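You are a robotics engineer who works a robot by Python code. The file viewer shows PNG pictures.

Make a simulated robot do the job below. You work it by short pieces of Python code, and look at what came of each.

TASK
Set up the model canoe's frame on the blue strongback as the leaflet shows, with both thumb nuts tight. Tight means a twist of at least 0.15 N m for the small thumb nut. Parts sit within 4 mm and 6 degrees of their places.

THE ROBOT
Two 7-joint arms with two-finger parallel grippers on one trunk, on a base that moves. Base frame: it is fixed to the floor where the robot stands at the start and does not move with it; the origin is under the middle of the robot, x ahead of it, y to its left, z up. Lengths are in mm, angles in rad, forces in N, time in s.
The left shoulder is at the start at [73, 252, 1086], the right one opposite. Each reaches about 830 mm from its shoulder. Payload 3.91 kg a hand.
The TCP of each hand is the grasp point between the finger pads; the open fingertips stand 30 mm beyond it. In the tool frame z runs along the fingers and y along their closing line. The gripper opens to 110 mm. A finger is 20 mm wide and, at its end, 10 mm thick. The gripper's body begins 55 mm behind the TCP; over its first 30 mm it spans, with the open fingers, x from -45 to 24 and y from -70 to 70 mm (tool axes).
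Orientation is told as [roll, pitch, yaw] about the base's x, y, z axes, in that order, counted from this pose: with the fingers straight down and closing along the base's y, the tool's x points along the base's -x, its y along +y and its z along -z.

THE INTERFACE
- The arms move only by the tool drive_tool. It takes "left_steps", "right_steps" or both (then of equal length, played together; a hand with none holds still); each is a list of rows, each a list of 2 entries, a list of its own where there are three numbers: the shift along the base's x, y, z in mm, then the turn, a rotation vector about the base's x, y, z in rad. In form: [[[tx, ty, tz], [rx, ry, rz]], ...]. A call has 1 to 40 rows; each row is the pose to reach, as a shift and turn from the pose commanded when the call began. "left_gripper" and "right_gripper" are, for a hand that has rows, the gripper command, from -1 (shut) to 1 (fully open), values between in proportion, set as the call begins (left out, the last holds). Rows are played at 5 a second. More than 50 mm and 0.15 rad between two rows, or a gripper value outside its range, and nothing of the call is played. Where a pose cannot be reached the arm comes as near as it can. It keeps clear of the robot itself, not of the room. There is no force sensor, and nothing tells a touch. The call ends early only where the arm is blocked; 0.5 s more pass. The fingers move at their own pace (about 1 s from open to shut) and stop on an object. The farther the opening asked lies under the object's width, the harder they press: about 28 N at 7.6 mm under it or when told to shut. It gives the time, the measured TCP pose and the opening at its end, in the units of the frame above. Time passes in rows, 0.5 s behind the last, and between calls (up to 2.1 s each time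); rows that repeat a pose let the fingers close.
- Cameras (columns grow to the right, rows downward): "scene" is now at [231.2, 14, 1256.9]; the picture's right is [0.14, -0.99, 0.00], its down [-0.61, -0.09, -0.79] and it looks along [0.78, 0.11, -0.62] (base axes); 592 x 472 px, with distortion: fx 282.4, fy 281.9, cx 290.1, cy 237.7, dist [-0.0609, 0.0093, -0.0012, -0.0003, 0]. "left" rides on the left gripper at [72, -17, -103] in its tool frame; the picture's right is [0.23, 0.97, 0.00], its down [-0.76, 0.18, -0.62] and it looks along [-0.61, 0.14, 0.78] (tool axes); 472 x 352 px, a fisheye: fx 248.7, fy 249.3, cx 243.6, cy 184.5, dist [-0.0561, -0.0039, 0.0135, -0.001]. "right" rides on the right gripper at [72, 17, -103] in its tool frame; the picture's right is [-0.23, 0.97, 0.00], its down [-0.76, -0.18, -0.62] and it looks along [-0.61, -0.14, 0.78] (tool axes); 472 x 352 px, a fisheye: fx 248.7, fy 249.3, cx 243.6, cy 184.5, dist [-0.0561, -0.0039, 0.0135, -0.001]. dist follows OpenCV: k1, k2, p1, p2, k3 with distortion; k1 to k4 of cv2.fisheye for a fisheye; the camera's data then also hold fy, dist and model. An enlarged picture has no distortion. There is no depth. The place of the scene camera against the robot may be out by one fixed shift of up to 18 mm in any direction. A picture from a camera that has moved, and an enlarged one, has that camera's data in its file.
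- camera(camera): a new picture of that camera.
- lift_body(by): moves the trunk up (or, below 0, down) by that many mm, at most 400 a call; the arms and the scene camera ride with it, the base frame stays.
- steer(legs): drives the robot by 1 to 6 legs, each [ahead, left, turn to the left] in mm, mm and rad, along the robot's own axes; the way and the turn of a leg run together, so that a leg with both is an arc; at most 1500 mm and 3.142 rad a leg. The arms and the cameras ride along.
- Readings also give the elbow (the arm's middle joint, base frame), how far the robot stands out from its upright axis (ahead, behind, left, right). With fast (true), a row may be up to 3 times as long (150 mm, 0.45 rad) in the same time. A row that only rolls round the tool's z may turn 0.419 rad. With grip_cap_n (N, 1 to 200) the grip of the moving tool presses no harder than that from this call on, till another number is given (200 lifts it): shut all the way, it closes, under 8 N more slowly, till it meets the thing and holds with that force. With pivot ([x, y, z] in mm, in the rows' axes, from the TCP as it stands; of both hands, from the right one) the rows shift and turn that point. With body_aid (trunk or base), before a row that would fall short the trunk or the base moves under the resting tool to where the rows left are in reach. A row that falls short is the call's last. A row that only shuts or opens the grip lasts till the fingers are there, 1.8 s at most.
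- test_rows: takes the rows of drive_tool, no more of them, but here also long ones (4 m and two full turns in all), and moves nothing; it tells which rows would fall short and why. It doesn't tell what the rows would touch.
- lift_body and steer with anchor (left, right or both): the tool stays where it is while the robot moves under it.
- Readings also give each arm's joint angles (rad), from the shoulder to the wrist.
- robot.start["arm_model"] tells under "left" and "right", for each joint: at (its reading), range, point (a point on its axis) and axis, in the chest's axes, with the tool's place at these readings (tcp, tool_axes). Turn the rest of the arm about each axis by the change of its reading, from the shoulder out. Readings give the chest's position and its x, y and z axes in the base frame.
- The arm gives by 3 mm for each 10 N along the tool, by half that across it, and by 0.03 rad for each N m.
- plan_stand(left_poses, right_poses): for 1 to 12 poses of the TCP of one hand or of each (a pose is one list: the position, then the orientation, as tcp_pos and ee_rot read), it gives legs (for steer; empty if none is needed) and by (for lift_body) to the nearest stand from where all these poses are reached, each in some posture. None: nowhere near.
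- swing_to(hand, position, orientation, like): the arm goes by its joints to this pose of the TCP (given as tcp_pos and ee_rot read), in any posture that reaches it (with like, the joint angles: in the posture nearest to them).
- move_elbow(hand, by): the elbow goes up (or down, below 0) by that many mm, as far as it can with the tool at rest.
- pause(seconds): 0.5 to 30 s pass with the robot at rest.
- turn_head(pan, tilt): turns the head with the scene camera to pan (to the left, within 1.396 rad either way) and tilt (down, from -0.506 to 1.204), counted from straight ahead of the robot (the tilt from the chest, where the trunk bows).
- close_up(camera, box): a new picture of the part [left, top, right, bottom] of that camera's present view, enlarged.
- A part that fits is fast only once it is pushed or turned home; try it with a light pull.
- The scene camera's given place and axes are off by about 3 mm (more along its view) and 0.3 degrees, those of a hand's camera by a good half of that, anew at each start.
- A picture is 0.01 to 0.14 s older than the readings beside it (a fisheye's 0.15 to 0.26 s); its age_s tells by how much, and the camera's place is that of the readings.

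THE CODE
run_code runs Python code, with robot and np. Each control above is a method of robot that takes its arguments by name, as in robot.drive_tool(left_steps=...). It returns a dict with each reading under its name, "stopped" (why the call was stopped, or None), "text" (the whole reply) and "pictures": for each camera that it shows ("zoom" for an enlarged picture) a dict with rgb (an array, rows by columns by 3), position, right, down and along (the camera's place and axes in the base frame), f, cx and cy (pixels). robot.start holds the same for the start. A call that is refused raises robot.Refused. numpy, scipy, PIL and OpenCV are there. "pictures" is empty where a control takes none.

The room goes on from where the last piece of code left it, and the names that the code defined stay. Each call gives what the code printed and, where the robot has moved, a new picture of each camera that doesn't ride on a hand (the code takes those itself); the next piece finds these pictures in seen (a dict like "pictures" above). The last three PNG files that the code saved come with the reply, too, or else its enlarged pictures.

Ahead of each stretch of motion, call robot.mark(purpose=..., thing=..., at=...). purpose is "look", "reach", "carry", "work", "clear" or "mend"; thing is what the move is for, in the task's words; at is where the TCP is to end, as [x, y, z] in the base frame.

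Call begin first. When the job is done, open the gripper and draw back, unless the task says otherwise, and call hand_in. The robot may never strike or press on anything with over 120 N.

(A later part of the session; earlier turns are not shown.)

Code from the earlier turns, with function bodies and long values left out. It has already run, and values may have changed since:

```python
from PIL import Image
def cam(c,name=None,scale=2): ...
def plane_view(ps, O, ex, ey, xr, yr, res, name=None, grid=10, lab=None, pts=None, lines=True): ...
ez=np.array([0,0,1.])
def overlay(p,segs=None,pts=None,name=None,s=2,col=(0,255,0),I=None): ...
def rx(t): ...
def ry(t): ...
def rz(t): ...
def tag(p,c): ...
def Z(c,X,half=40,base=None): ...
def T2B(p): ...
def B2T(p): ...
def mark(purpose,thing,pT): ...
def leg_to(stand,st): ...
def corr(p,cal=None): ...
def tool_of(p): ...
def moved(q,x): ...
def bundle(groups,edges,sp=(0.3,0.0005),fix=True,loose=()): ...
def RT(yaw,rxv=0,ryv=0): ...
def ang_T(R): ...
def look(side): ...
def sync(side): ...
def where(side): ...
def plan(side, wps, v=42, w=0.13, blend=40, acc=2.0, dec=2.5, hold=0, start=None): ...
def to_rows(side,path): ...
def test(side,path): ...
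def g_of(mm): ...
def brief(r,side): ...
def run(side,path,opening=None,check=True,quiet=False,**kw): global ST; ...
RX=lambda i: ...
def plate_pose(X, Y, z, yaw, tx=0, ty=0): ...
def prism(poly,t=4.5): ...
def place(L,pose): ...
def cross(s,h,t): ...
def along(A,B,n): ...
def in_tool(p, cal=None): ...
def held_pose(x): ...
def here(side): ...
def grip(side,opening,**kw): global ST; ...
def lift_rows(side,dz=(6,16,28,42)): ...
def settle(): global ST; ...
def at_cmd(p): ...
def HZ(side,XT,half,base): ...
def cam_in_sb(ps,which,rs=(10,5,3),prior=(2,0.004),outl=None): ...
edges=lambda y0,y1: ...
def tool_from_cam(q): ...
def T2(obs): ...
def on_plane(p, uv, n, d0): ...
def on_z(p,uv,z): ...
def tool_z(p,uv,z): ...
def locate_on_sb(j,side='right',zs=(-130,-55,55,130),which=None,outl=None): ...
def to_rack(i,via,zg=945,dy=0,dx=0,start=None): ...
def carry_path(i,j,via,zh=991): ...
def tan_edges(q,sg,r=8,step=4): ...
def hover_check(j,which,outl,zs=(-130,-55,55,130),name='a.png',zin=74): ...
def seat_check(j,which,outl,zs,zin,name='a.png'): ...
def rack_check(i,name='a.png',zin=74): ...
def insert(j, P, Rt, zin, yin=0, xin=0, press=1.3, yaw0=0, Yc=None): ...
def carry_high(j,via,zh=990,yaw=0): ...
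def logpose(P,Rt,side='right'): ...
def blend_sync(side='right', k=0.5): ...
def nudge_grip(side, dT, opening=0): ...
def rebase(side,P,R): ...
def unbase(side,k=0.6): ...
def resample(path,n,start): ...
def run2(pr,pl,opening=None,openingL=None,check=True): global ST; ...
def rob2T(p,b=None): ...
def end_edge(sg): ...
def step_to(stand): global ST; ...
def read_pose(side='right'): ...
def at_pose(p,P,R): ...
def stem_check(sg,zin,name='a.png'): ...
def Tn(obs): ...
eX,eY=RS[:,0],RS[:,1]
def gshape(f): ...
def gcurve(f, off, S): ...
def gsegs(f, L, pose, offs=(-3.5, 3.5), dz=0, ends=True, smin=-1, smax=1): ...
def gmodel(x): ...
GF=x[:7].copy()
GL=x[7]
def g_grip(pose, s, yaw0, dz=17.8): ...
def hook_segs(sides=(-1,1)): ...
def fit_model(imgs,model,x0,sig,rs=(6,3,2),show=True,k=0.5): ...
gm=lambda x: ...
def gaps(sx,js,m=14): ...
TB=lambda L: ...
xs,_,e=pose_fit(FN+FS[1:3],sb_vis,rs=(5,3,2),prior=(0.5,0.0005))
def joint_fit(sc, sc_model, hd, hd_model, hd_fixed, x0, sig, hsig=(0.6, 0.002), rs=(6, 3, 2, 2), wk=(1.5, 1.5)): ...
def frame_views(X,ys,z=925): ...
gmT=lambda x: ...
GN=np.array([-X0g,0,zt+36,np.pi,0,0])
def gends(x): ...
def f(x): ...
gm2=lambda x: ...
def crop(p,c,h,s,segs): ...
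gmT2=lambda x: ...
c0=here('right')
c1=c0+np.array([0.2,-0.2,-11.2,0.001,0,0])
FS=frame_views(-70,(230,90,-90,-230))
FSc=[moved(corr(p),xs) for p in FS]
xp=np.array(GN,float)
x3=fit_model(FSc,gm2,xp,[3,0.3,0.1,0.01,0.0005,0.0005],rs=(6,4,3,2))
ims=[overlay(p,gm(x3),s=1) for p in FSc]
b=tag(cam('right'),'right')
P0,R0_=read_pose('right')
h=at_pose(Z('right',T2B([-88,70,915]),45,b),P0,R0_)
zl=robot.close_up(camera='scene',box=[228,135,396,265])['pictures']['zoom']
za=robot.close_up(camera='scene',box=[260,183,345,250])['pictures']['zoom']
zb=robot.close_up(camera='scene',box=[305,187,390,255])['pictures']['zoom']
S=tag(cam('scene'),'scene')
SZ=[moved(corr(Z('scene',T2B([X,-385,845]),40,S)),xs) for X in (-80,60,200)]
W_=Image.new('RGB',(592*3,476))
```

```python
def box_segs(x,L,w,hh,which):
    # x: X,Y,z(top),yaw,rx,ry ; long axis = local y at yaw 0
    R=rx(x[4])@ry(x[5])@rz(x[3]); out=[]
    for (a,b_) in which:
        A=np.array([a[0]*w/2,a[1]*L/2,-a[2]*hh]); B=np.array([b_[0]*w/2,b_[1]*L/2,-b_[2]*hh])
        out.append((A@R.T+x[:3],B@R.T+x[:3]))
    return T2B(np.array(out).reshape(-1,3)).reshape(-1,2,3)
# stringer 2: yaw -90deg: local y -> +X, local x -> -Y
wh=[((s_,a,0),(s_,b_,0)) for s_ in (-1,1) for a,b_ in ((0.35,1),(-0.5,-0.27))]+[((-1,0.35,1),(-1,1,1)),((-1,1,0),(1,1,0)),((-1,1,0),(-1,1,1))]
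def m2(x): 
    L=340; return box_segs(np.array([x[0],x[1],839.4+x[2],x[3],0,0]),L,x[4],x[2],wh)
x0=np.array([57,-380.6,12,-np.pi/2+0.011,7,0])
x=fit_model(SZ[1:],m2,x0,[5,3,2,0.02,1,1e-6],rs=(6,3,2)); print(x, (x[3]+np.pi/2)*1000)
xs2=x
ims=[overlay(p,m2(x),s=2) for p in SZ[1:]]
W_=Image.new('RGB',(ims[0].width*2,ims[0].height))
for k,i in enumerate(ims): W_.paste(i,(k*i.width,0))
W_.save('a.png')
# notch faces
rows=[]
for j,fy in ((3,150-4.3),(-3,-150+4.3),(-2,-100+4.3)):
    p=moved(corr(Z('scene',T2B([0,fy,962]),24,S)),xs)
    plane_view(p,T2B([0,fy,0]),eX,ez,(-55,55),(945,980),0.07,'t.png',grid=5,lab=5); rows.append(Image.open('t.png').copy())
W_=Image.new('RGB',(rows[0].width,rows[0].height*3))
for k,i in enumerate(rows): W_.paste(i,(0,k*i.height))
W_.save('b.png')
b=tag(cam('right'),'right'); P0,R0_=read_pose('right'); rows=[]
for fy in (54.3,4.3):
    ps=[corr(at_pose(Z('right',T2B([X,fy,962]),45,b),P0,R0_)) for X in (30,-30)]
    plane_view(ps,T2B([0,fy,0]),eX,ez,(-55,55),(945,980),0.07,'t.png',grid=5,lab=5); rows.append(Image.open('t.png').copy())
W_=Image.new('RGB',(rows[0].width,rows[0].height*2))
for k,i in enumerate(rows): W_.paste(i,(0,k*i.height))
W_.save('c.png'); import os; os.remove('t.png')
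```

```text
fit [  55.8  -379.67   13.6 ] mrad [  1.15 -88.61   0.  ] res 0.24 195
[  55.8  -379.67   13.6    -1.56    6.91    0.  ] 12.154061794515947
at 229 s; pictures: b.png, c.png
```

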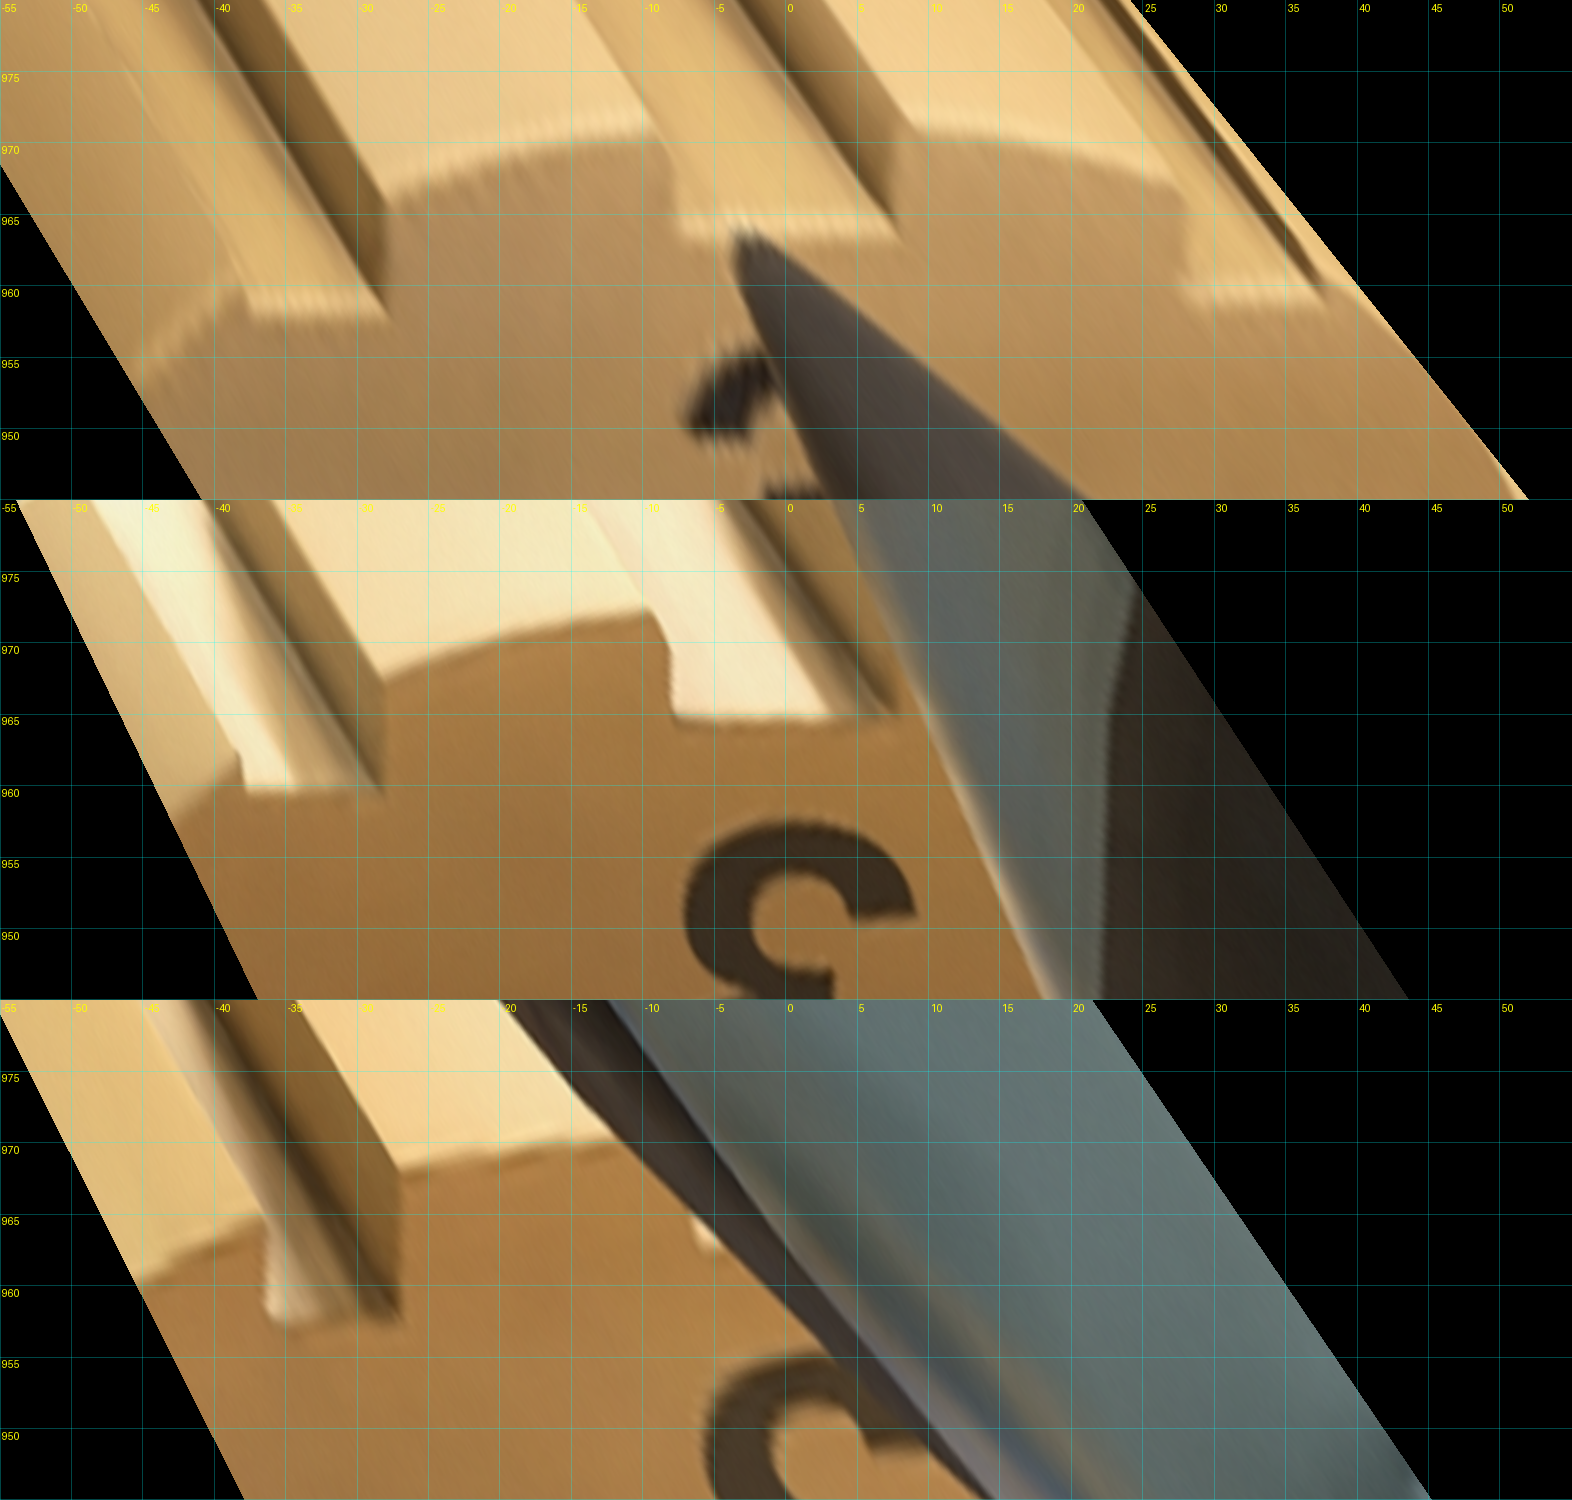

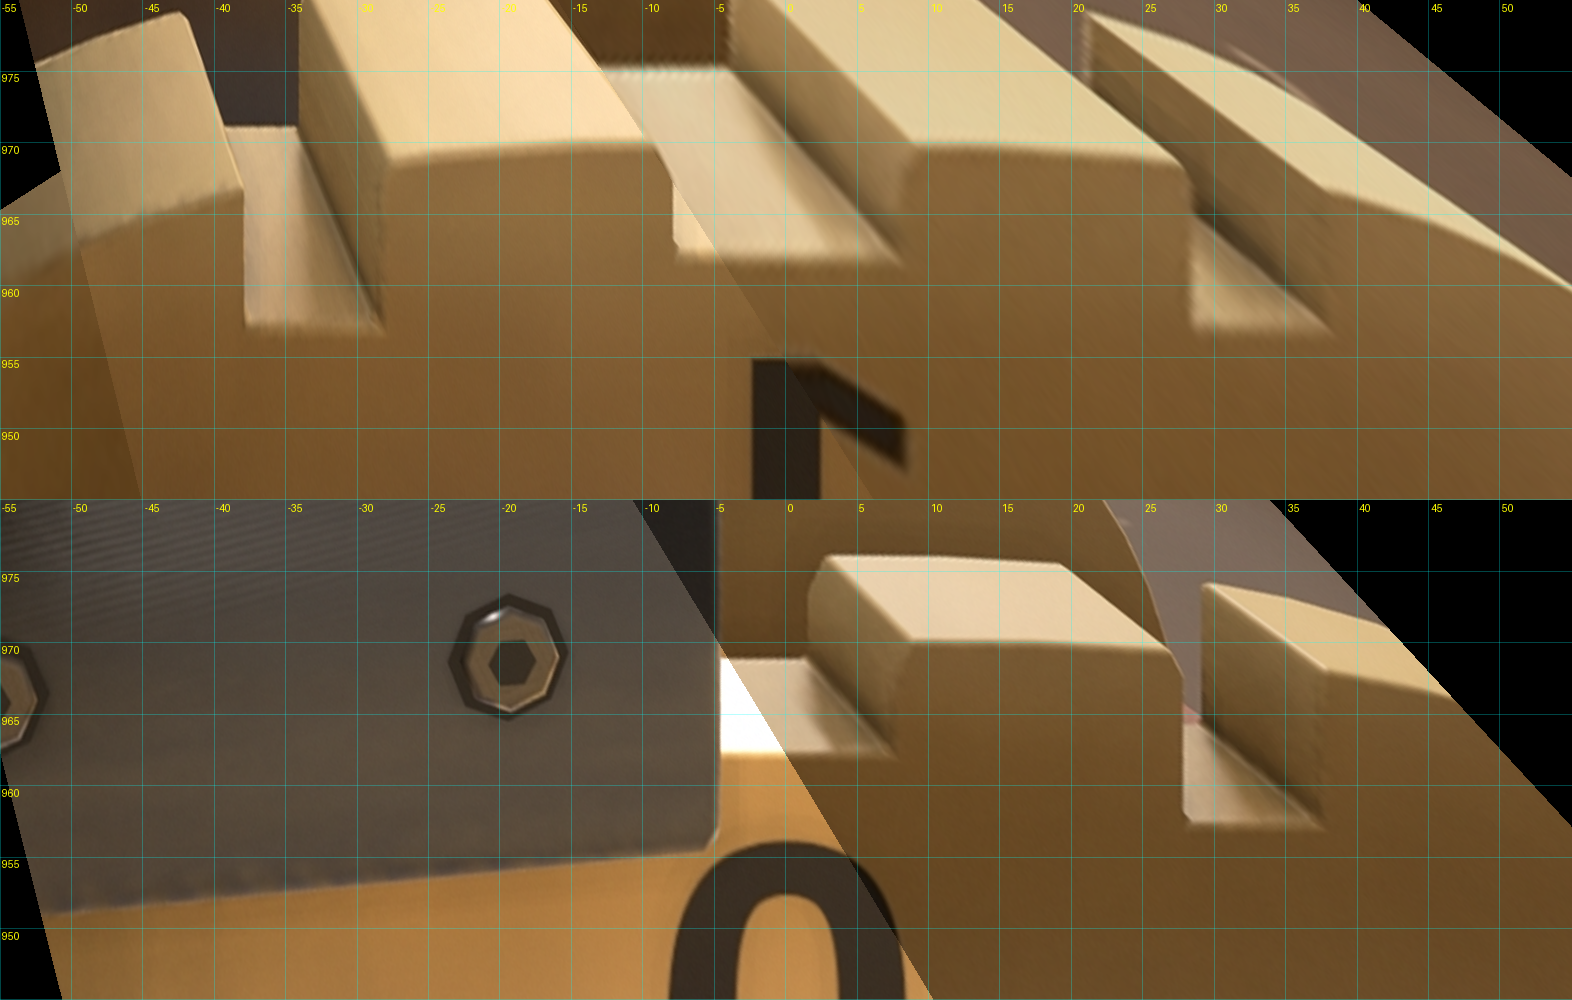

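```python
c0=here('right')
yS=np.pi+0.012
gp=np.array([78,-379.4,871])
path=plan('right',[[c0[0],c0[1],1045,c0[3]],[*gp[:2],1045,yS],[*gp,yS]],blend=[35,70],dec=3.5)
print(len(path),test('right',path))
mark('clear','near gunwale',[c0[0],c0[1],1020])
grip('right',24)
mark('reach','first stringer',gp)
run('right',path)
settle()
b=tag(cam('right'),'right'); P0,R0_=read_pose('right'); print(B2T(P0),(np.array(ang_T(R0_))-[yS-2*np.pi,0,0])*1000)
overlay(corr(at_pose(b,P0,R0_)),m2(xs2),s=3,name='b.png')
FS=frame_views(-60,(230,90,-90,-230)); FSc=[moved(corr(p),xs) for p in FS]
gm3=lambda x:gsegs(GF,GL,x,offs=(3.45,-3.45),ends=True)
x3=fit_model(FSc,gm3,np.array(GN,float),[3,3,0.1,0.01,0.0005,0.0005],rs=(6,4,3,2))
ims=[overlay(p,gm3(x3),s=1) for p in FSc]
W_=Image.new('RGB',(ims[0].width*2,ims[0].height*2))
for k,i in enumerate(ims): W_.paste(i,((k%2)*i.width,(k//2)*i.height))
W_=W_.resize((int(W_.width*1.5),int(W_.height*1.5)),Image.LANCZOS); W_.save('a.png')
```

```text
20 every row is in reach
t 229.7 stopped None | tcp [-85.78  26.25 937.4 ] open 23.7 | q [ 1.45  0.64 -1.67  2.2   1.22 -1.49 -2.58] elbow [  22. -260. 1164.] chest z 1251.6
t 234.1 stopped None | tcp [  77.93 -380.26  871.3 ] open 23.7 | q [ 1.32  1.6  -1.75  1.78  1.44 -0.98 -2.49] elbow [-139. -513. 1237.] chest z 1254.3
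[  77.09 -380.5   871.57] [9.34 4.96 0.99]
fit [-88.23   1.86 919.75] mrad [ 1.58 -0.01  0.09] res 0.61 749
at 235 s; pictures: scene, b.png, a.png
```

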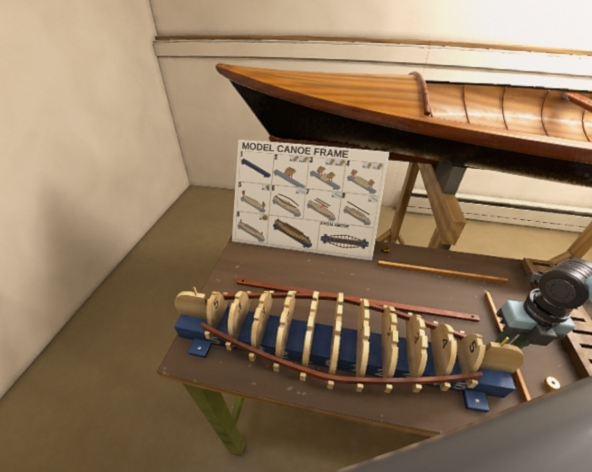

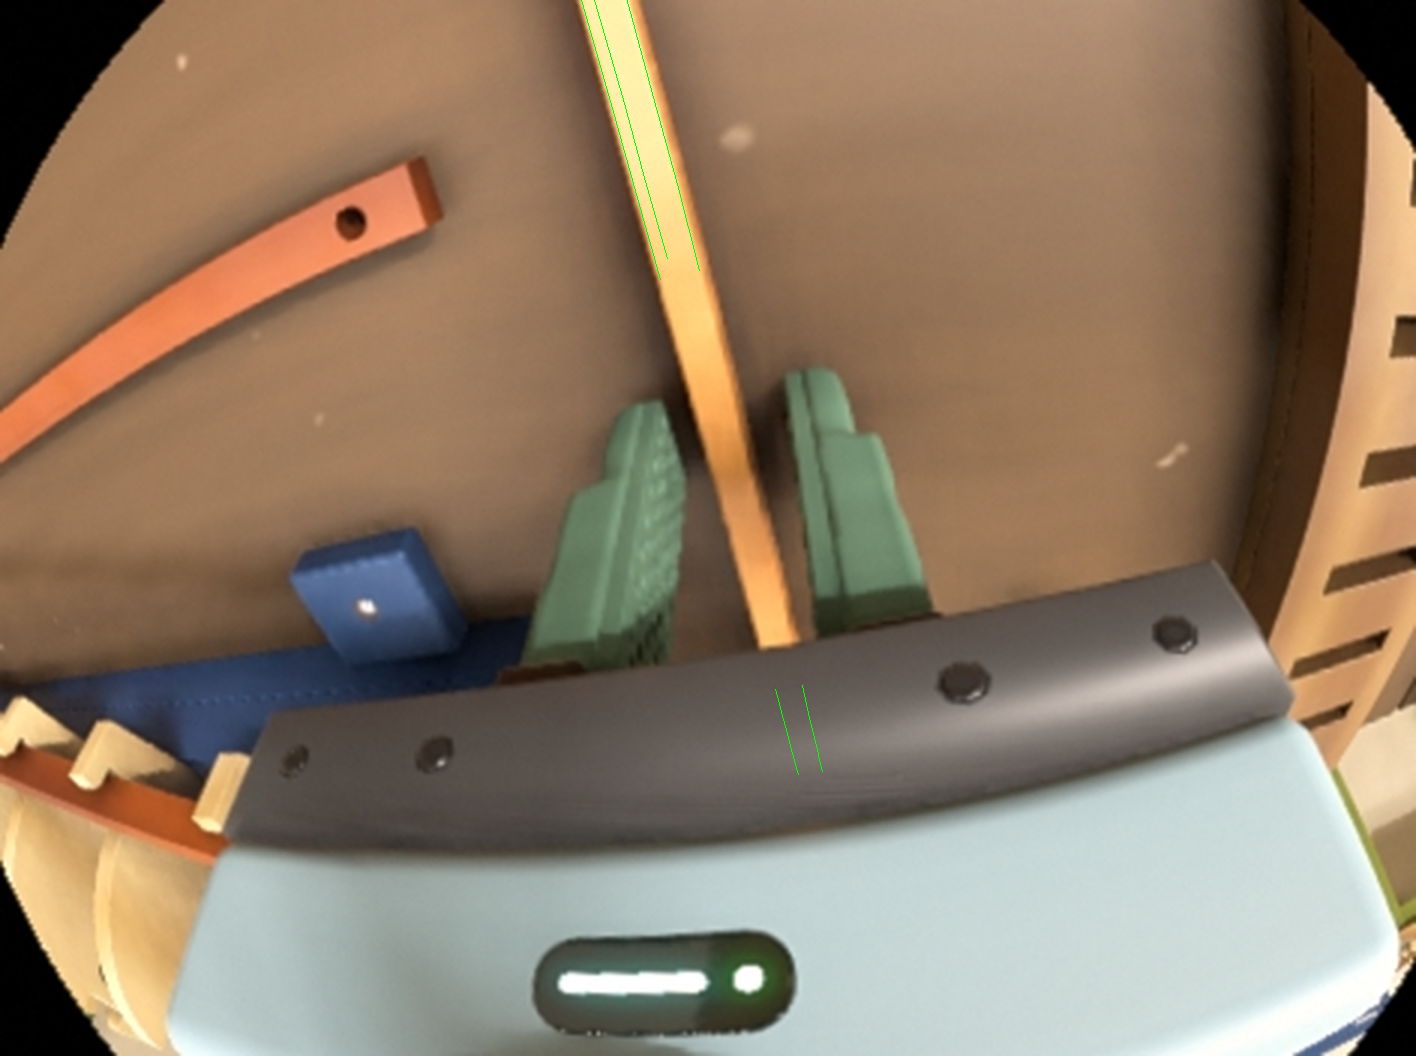

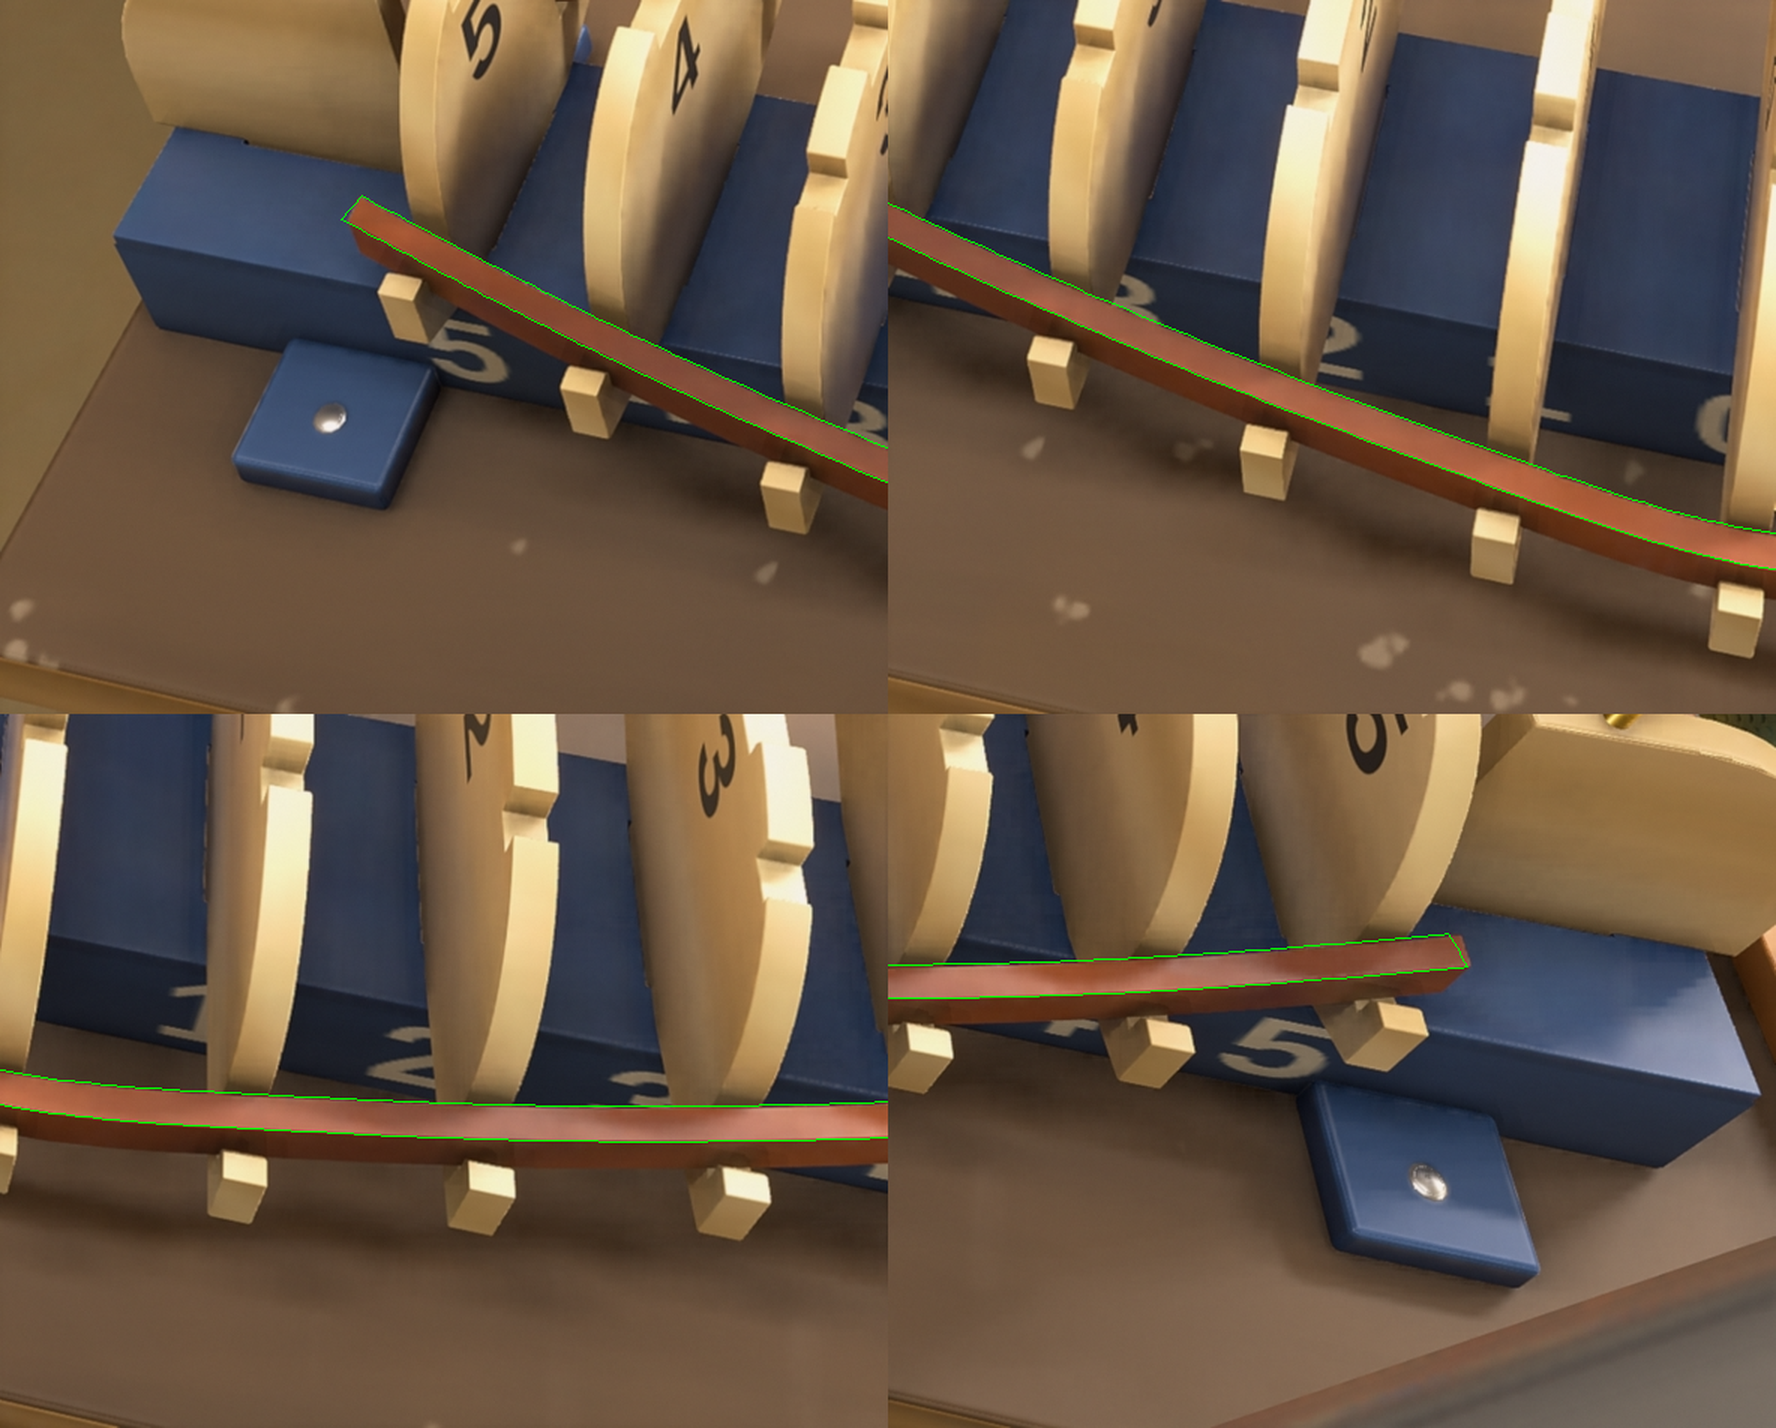

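```python
S=tag(cam('scene'),'scene')
def SZ_(XT,half=40,base=None): return moved(corr(Z('scene',T2B(XT),half,base if base is not None else S)),xs)
ST1=[SZ_([284,y,850]) for y in (-130,-280,-420)]
KE=[SZ_([143,y,848]) for y in (215,60,-110,-290)]
NF=SZ_([341,-125,850],20); NN=SZ_([5,-445,850],20)
TOP=[SZ_([0,y,965],45) for y in (240,120,0,-120,-240)]
print(B2T(S['position']),B2T(ST1[0]['position']))
plane_view(ST1,T2B([0,0,853.2]),-eY,eX,(80,480),(260,360),0.22,'a.png',grid=10,lab=20,lines=False);
plane_view(KE,T2B([0,0,849.4]),-eY,eX,(-280,360),(110,170),0.34,'b.png',grid=10,lab=20,lines=False);
W_=Image.new('RGB',(592*2,476)); W_.paste(Image.fromarray(NF['rgb']),(0,0)); W_.paste(Image.fromarray(NN['rgb']),(592,0)); W_.resize((1776,714),Image.LANCZOS).save('c.png')
```

```text
[-298.82   30.24 1428.4 ] [-303.13   27.63 1419.52]
at 235 s; pictures: a.png, b.png, c.png
```

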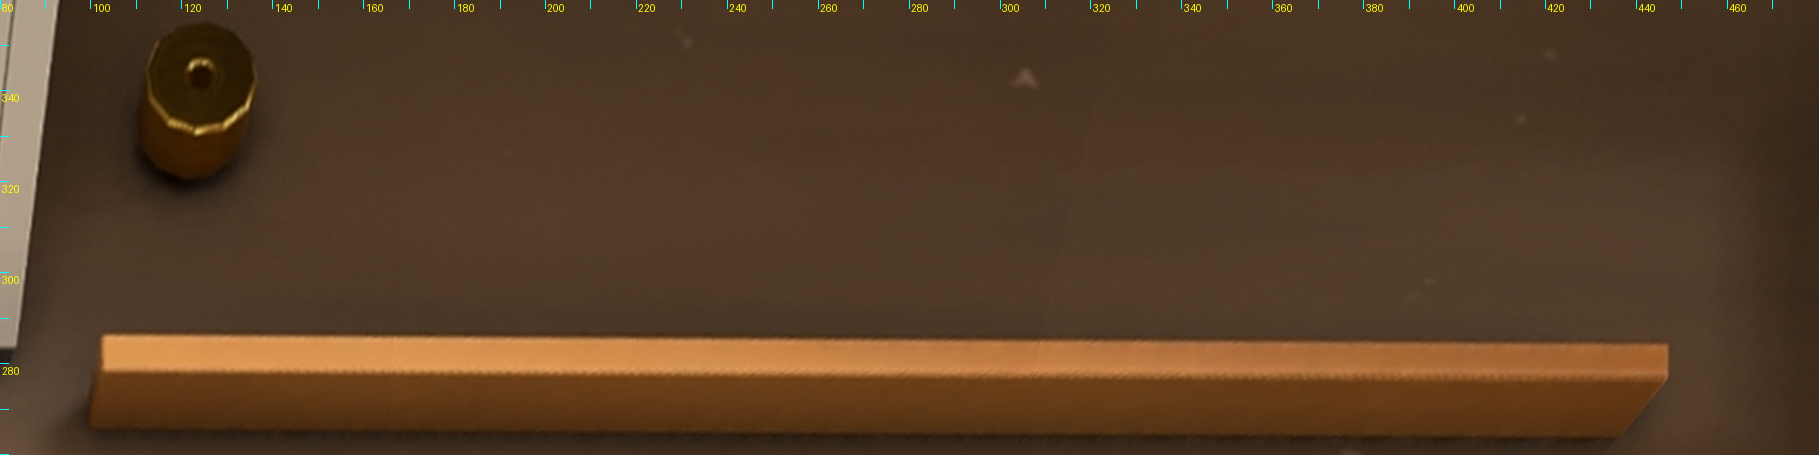

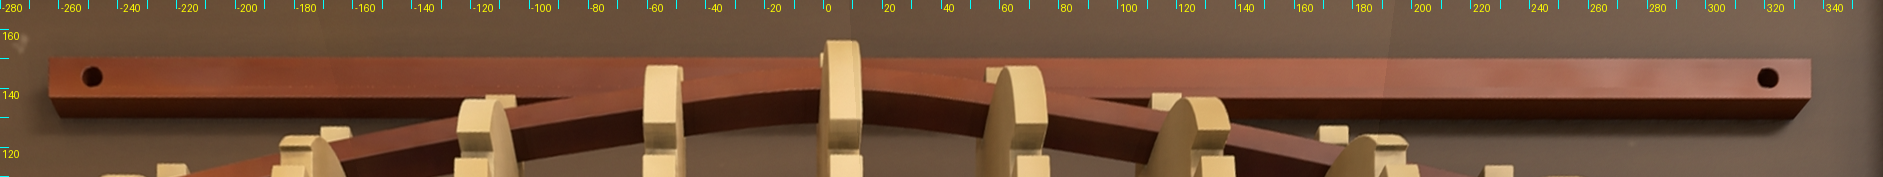

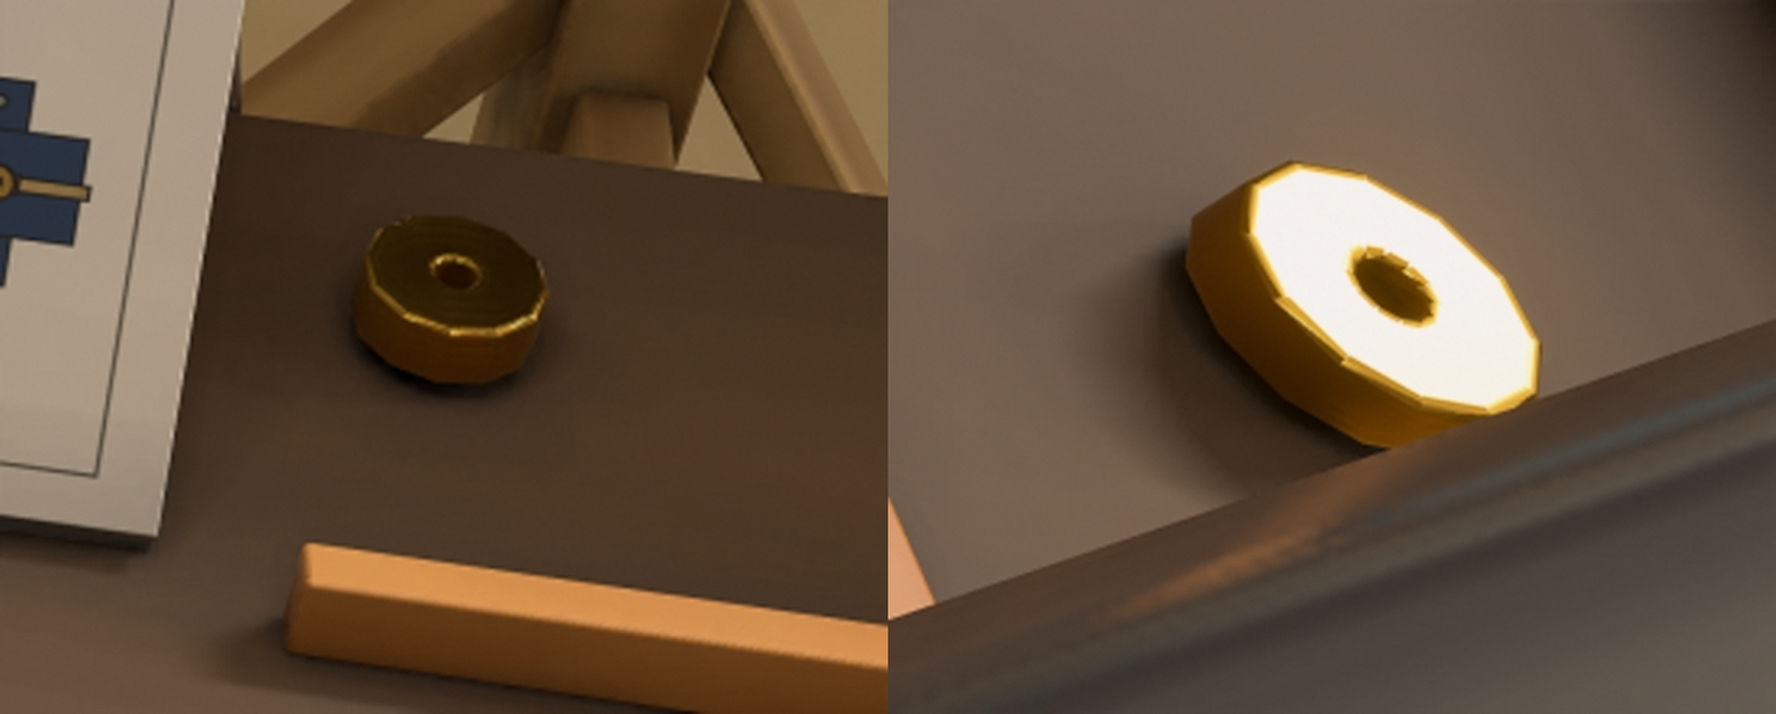

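```python
c0=here('right')
hvS=np.array([-33,-24,1008,np.pi/2])
path=plan('right',[[c0[0],c0[1],1060,c0[3]],[-33,-24,1060,np.pi/2],hvS],blend=[35,45],dec=3.5)
print(len(path),test('right',path))
mark('reach','first stringer',c0[:3])
grip('right',0)
mark('carry','first stringer',[-33,-24,990.5])
run('right',path)
settle()
S=tag(cam('scene'),'scene')
FS=[SZ_([-33,y,975],40) for y in (135,40,-140)]
b=tag(cam('right'),'right'); P0,R0_=read_pose('right'); print(B2T(P0),(np.array(ang_T(R0_))-[np.pi/2,0,0])*1000)
SL,SW,SHh=345,7,12.3
def sm(x,both=True):
    wh=[((s_,a,0),(s_,b_,0)) for s_ in (-1,1) for a,b_ in ((0.1,1),(-1,-0.35))]+[((-1,a,1),(-1,b_,1)) for a,b_ in ((0.1,1),(-1,-0.35))]+[((-1,e,0),(1,e,0)) for e in (-1,1)]
    return box_segs(np.array(x,float),SL,SW,SHh,wh)
xh=np.array([-33,0,1008-31.6+SHh,0,0,0])
ims=[overlay(p,sm(xh),s=1) for p in FS]
W_=Image.new('RGB',(592*3,476))
for k,i in enumerate(ims): W_.paste(i,(k*592,0))
W_.save('a.png')
overlay(corr(at_pose(b,P0,R0_)),sm(xh),s=3,name='b.png')
```

```text
20 every row is in reach
t 235.4 stopped None | tcp [  77.96 -380.17  871.5 ] open 6.7 | q [ 1.32  1.6  -1.75  1.78  1.44 -0.98 -2.49] elbow [-139. -513. 1237.] chest z 1254.3
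t 239.9 stopped None | tcp [ -33.52  -25.25 1009.3 ] open 6.7 | q [ 1.55  0.86 -1.51  2.25  1.41 -1.58  0.25] elbow [  16. -329. 1201.] chest z 1250.8
[ -33.27  -25.2  1009.35] [3.72 0.72 0.19]
at 240 s; pictures: scene, a.png, b.png
```

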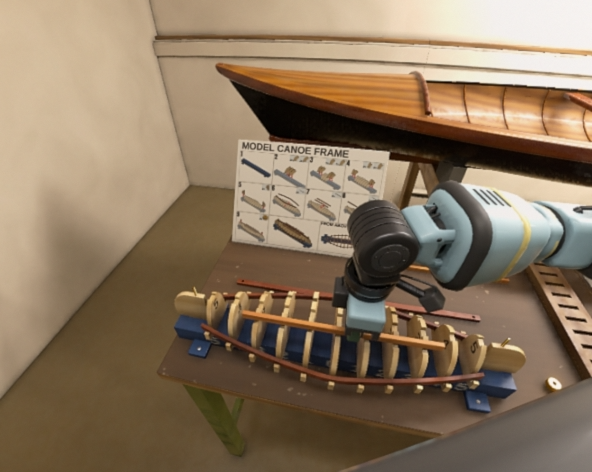

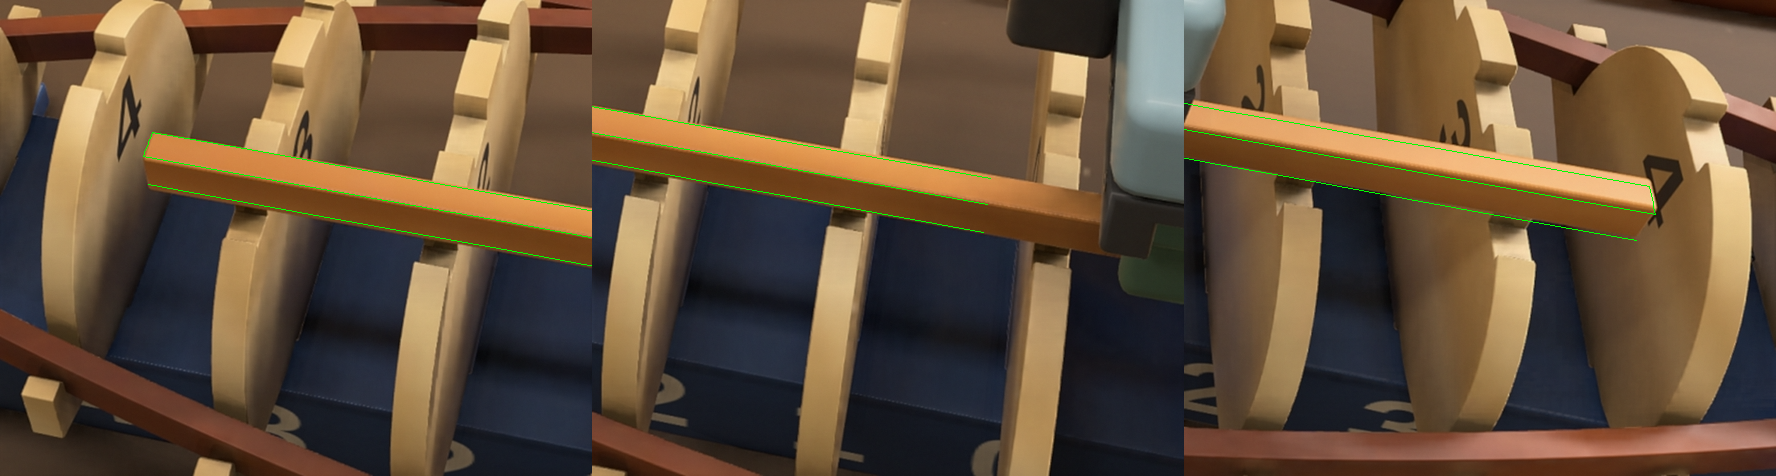

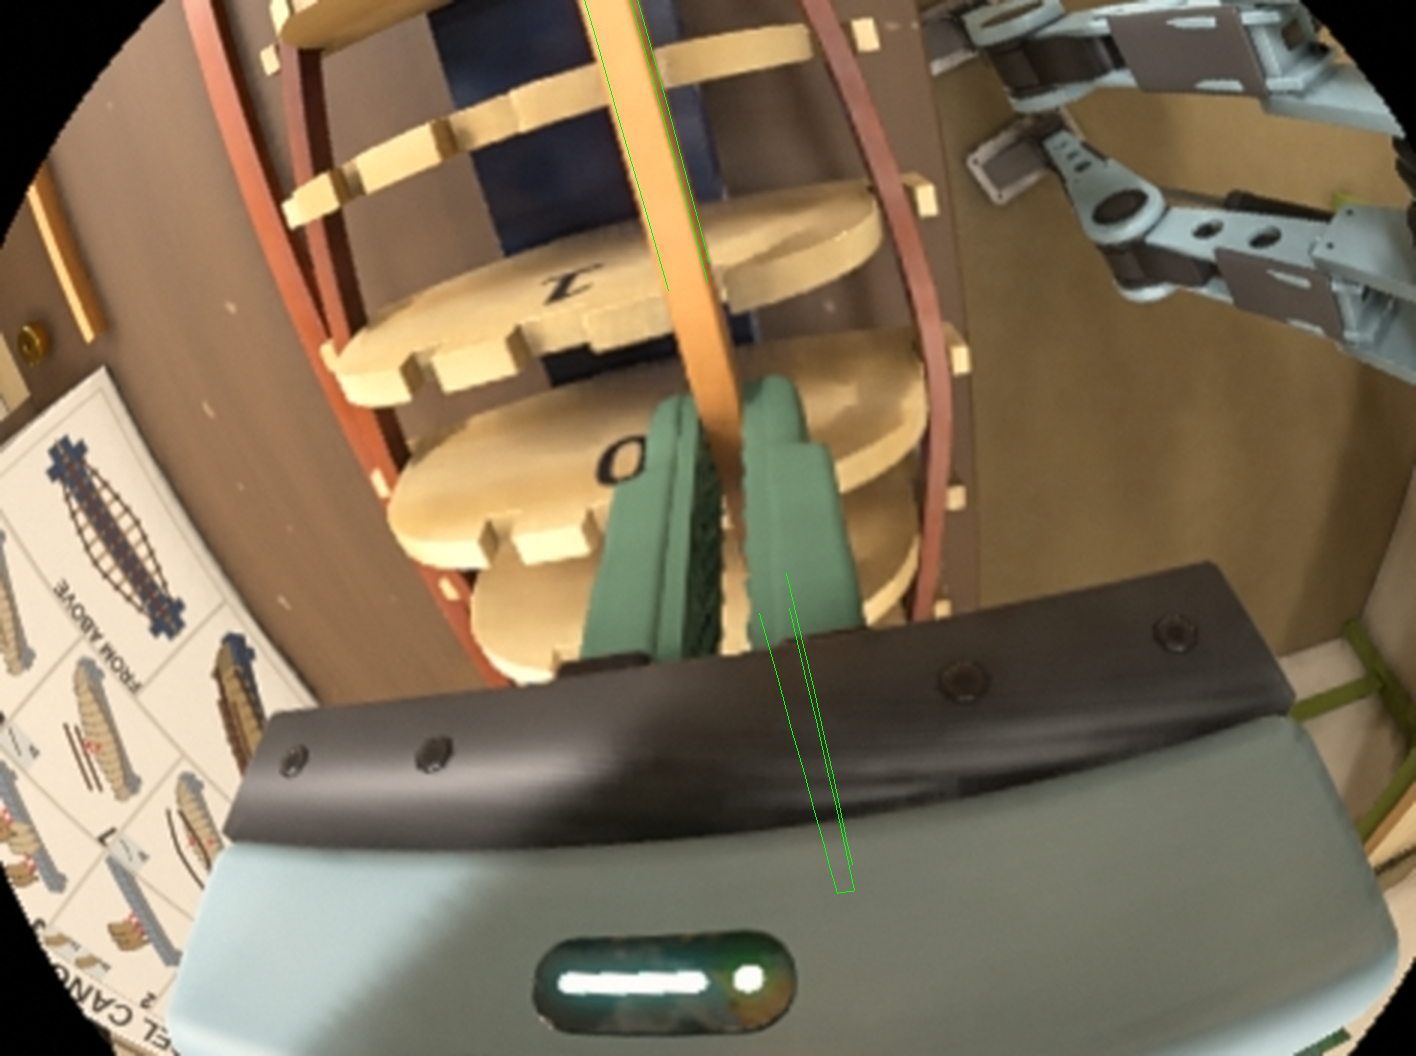

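```python
def notch_segs(js,ss=(-38,-28,-8,8,28,38)):
    out=[]
    for j in js:
        for s_ in ss:
            z=963.9 if abs(s_)<10 else 958.9
            out.append(([s_,50*j-4.3,z],[s_,50*j+4.3,z]))
        for fy in (-4.3,4.3):
            for a,b_,z in ((-38,-28,958.9),(-8,8,963.9),(28,38,958.9)):
                out.append(([a,50*j+fy,z],[b_,50*j+fy,z]))
                for s_ in (a,b_): out.append(([s_,50*j+fy,z],[s_,50*j+fy,z+(2 if abs(j)==3 and abs(s_)==38 else 5)]))
    return T2B(np.array(out,float).reshape(-1,3)).reshape(-1,2,3)
xh=np.array([-33,0,989.5,0,0,0])
x=fit_model(FS,sm,xh,[3,3,0.1,0.01,0.0005,0.0005],rs=(8,4,3,2)); xst=x
HS=[at_pose(Z('right',T2B([-25,y,970]),45,b),P0,R0_) for y in (-55,-100)]
smT=lambda x:box_segs(np.array(x,float),SL,SW,SHh,[((s_,-1,0),(s_,-0.25,0)) for s_ in (-1,1)])
ims=[overlay(corr(p),np.r_[smT(x),notch_segs((-1,-2,-3))],s=2) for p in HS]
W_=Image.new('RGB',(ims[0].width*2,ims[0].height))
for k,i in enumerate(ims): W_.paste(i,(k*i.width,0))
W_.save('b.png')
ims=[overlay(p,np.r_[sm(x),notch_segs(range(-3,4))],s=2) for p in (FS[0],FS[2])]
W_=Image.new('RGB',(ims[0].width*2,ims[0].height))
for k,i in enumerate(ims): W_.paste(i,(k*i.width,0))
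W_.save('a.png')
```

```text
fit [-32.95  -0.23 989.5 ] mrad [8.7  0.01 0.11] res 0.68 217
at 240 s; pictures: b.png
```

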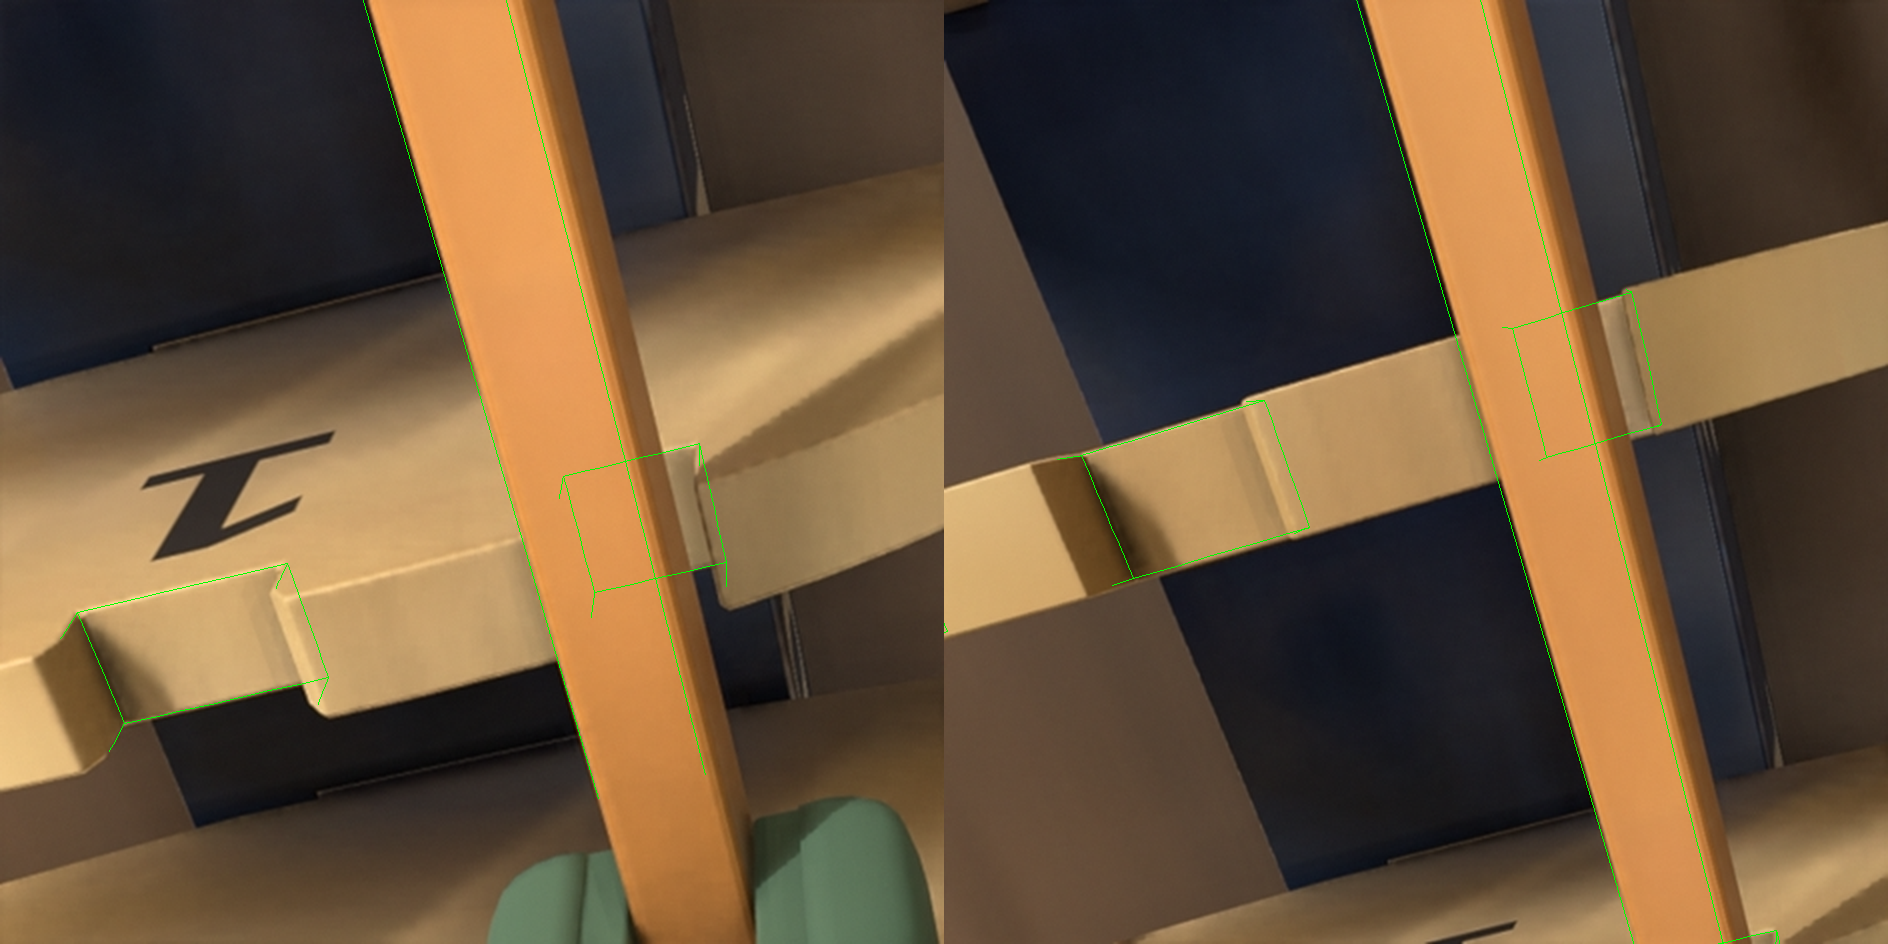

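```python
fx_=notch_segs((-1,-2),ss=(8,))
xj,hj=joint_fit(FS,sm,HS,smT,fx_,xh,[3,3,0.7,0.01,0.01,0.004],rs=(6,4,3,2))
print(xj)
ims=[overlay(moved(corr(p),hj),np.r_[smT(xj),fx_],s=2) for p in HS]
W_=Image.new('RGB',(ims[0].width*2,ims[0].height))
for k,i in enumerate(ims): W_.paste(i,(k*i.width,0))
W_.save('b.png')
ims=[overlay(p,np.r_[sm(xj),notch_segs(range(-3,4))],s=2) for p in (FS[0],FS[2])]
W_=Image.new('RGB',(ims[0].width*2,ims[0].height))
for k,i in enumerate(ims): W_.paste(i,(k*i.width,0))
W_.resize((1894,762),Image.LANCZOS).save('a.png')
```

```text
part [-33.03   0.47 989.65] mrad [ 3.53 -7.67  2.59] +- [0.29 0.38 0.47] [3.29 5.36 3.86]
hand cam [-0.11  0.01 -0.17] [0.03 0.32 0.2 ] | res px scene 0.64 hand 0.93
[-33.03   0.47 989.65   0.    -0.01   0.  ]
at 240 s; pictures: b.png, a.png
```

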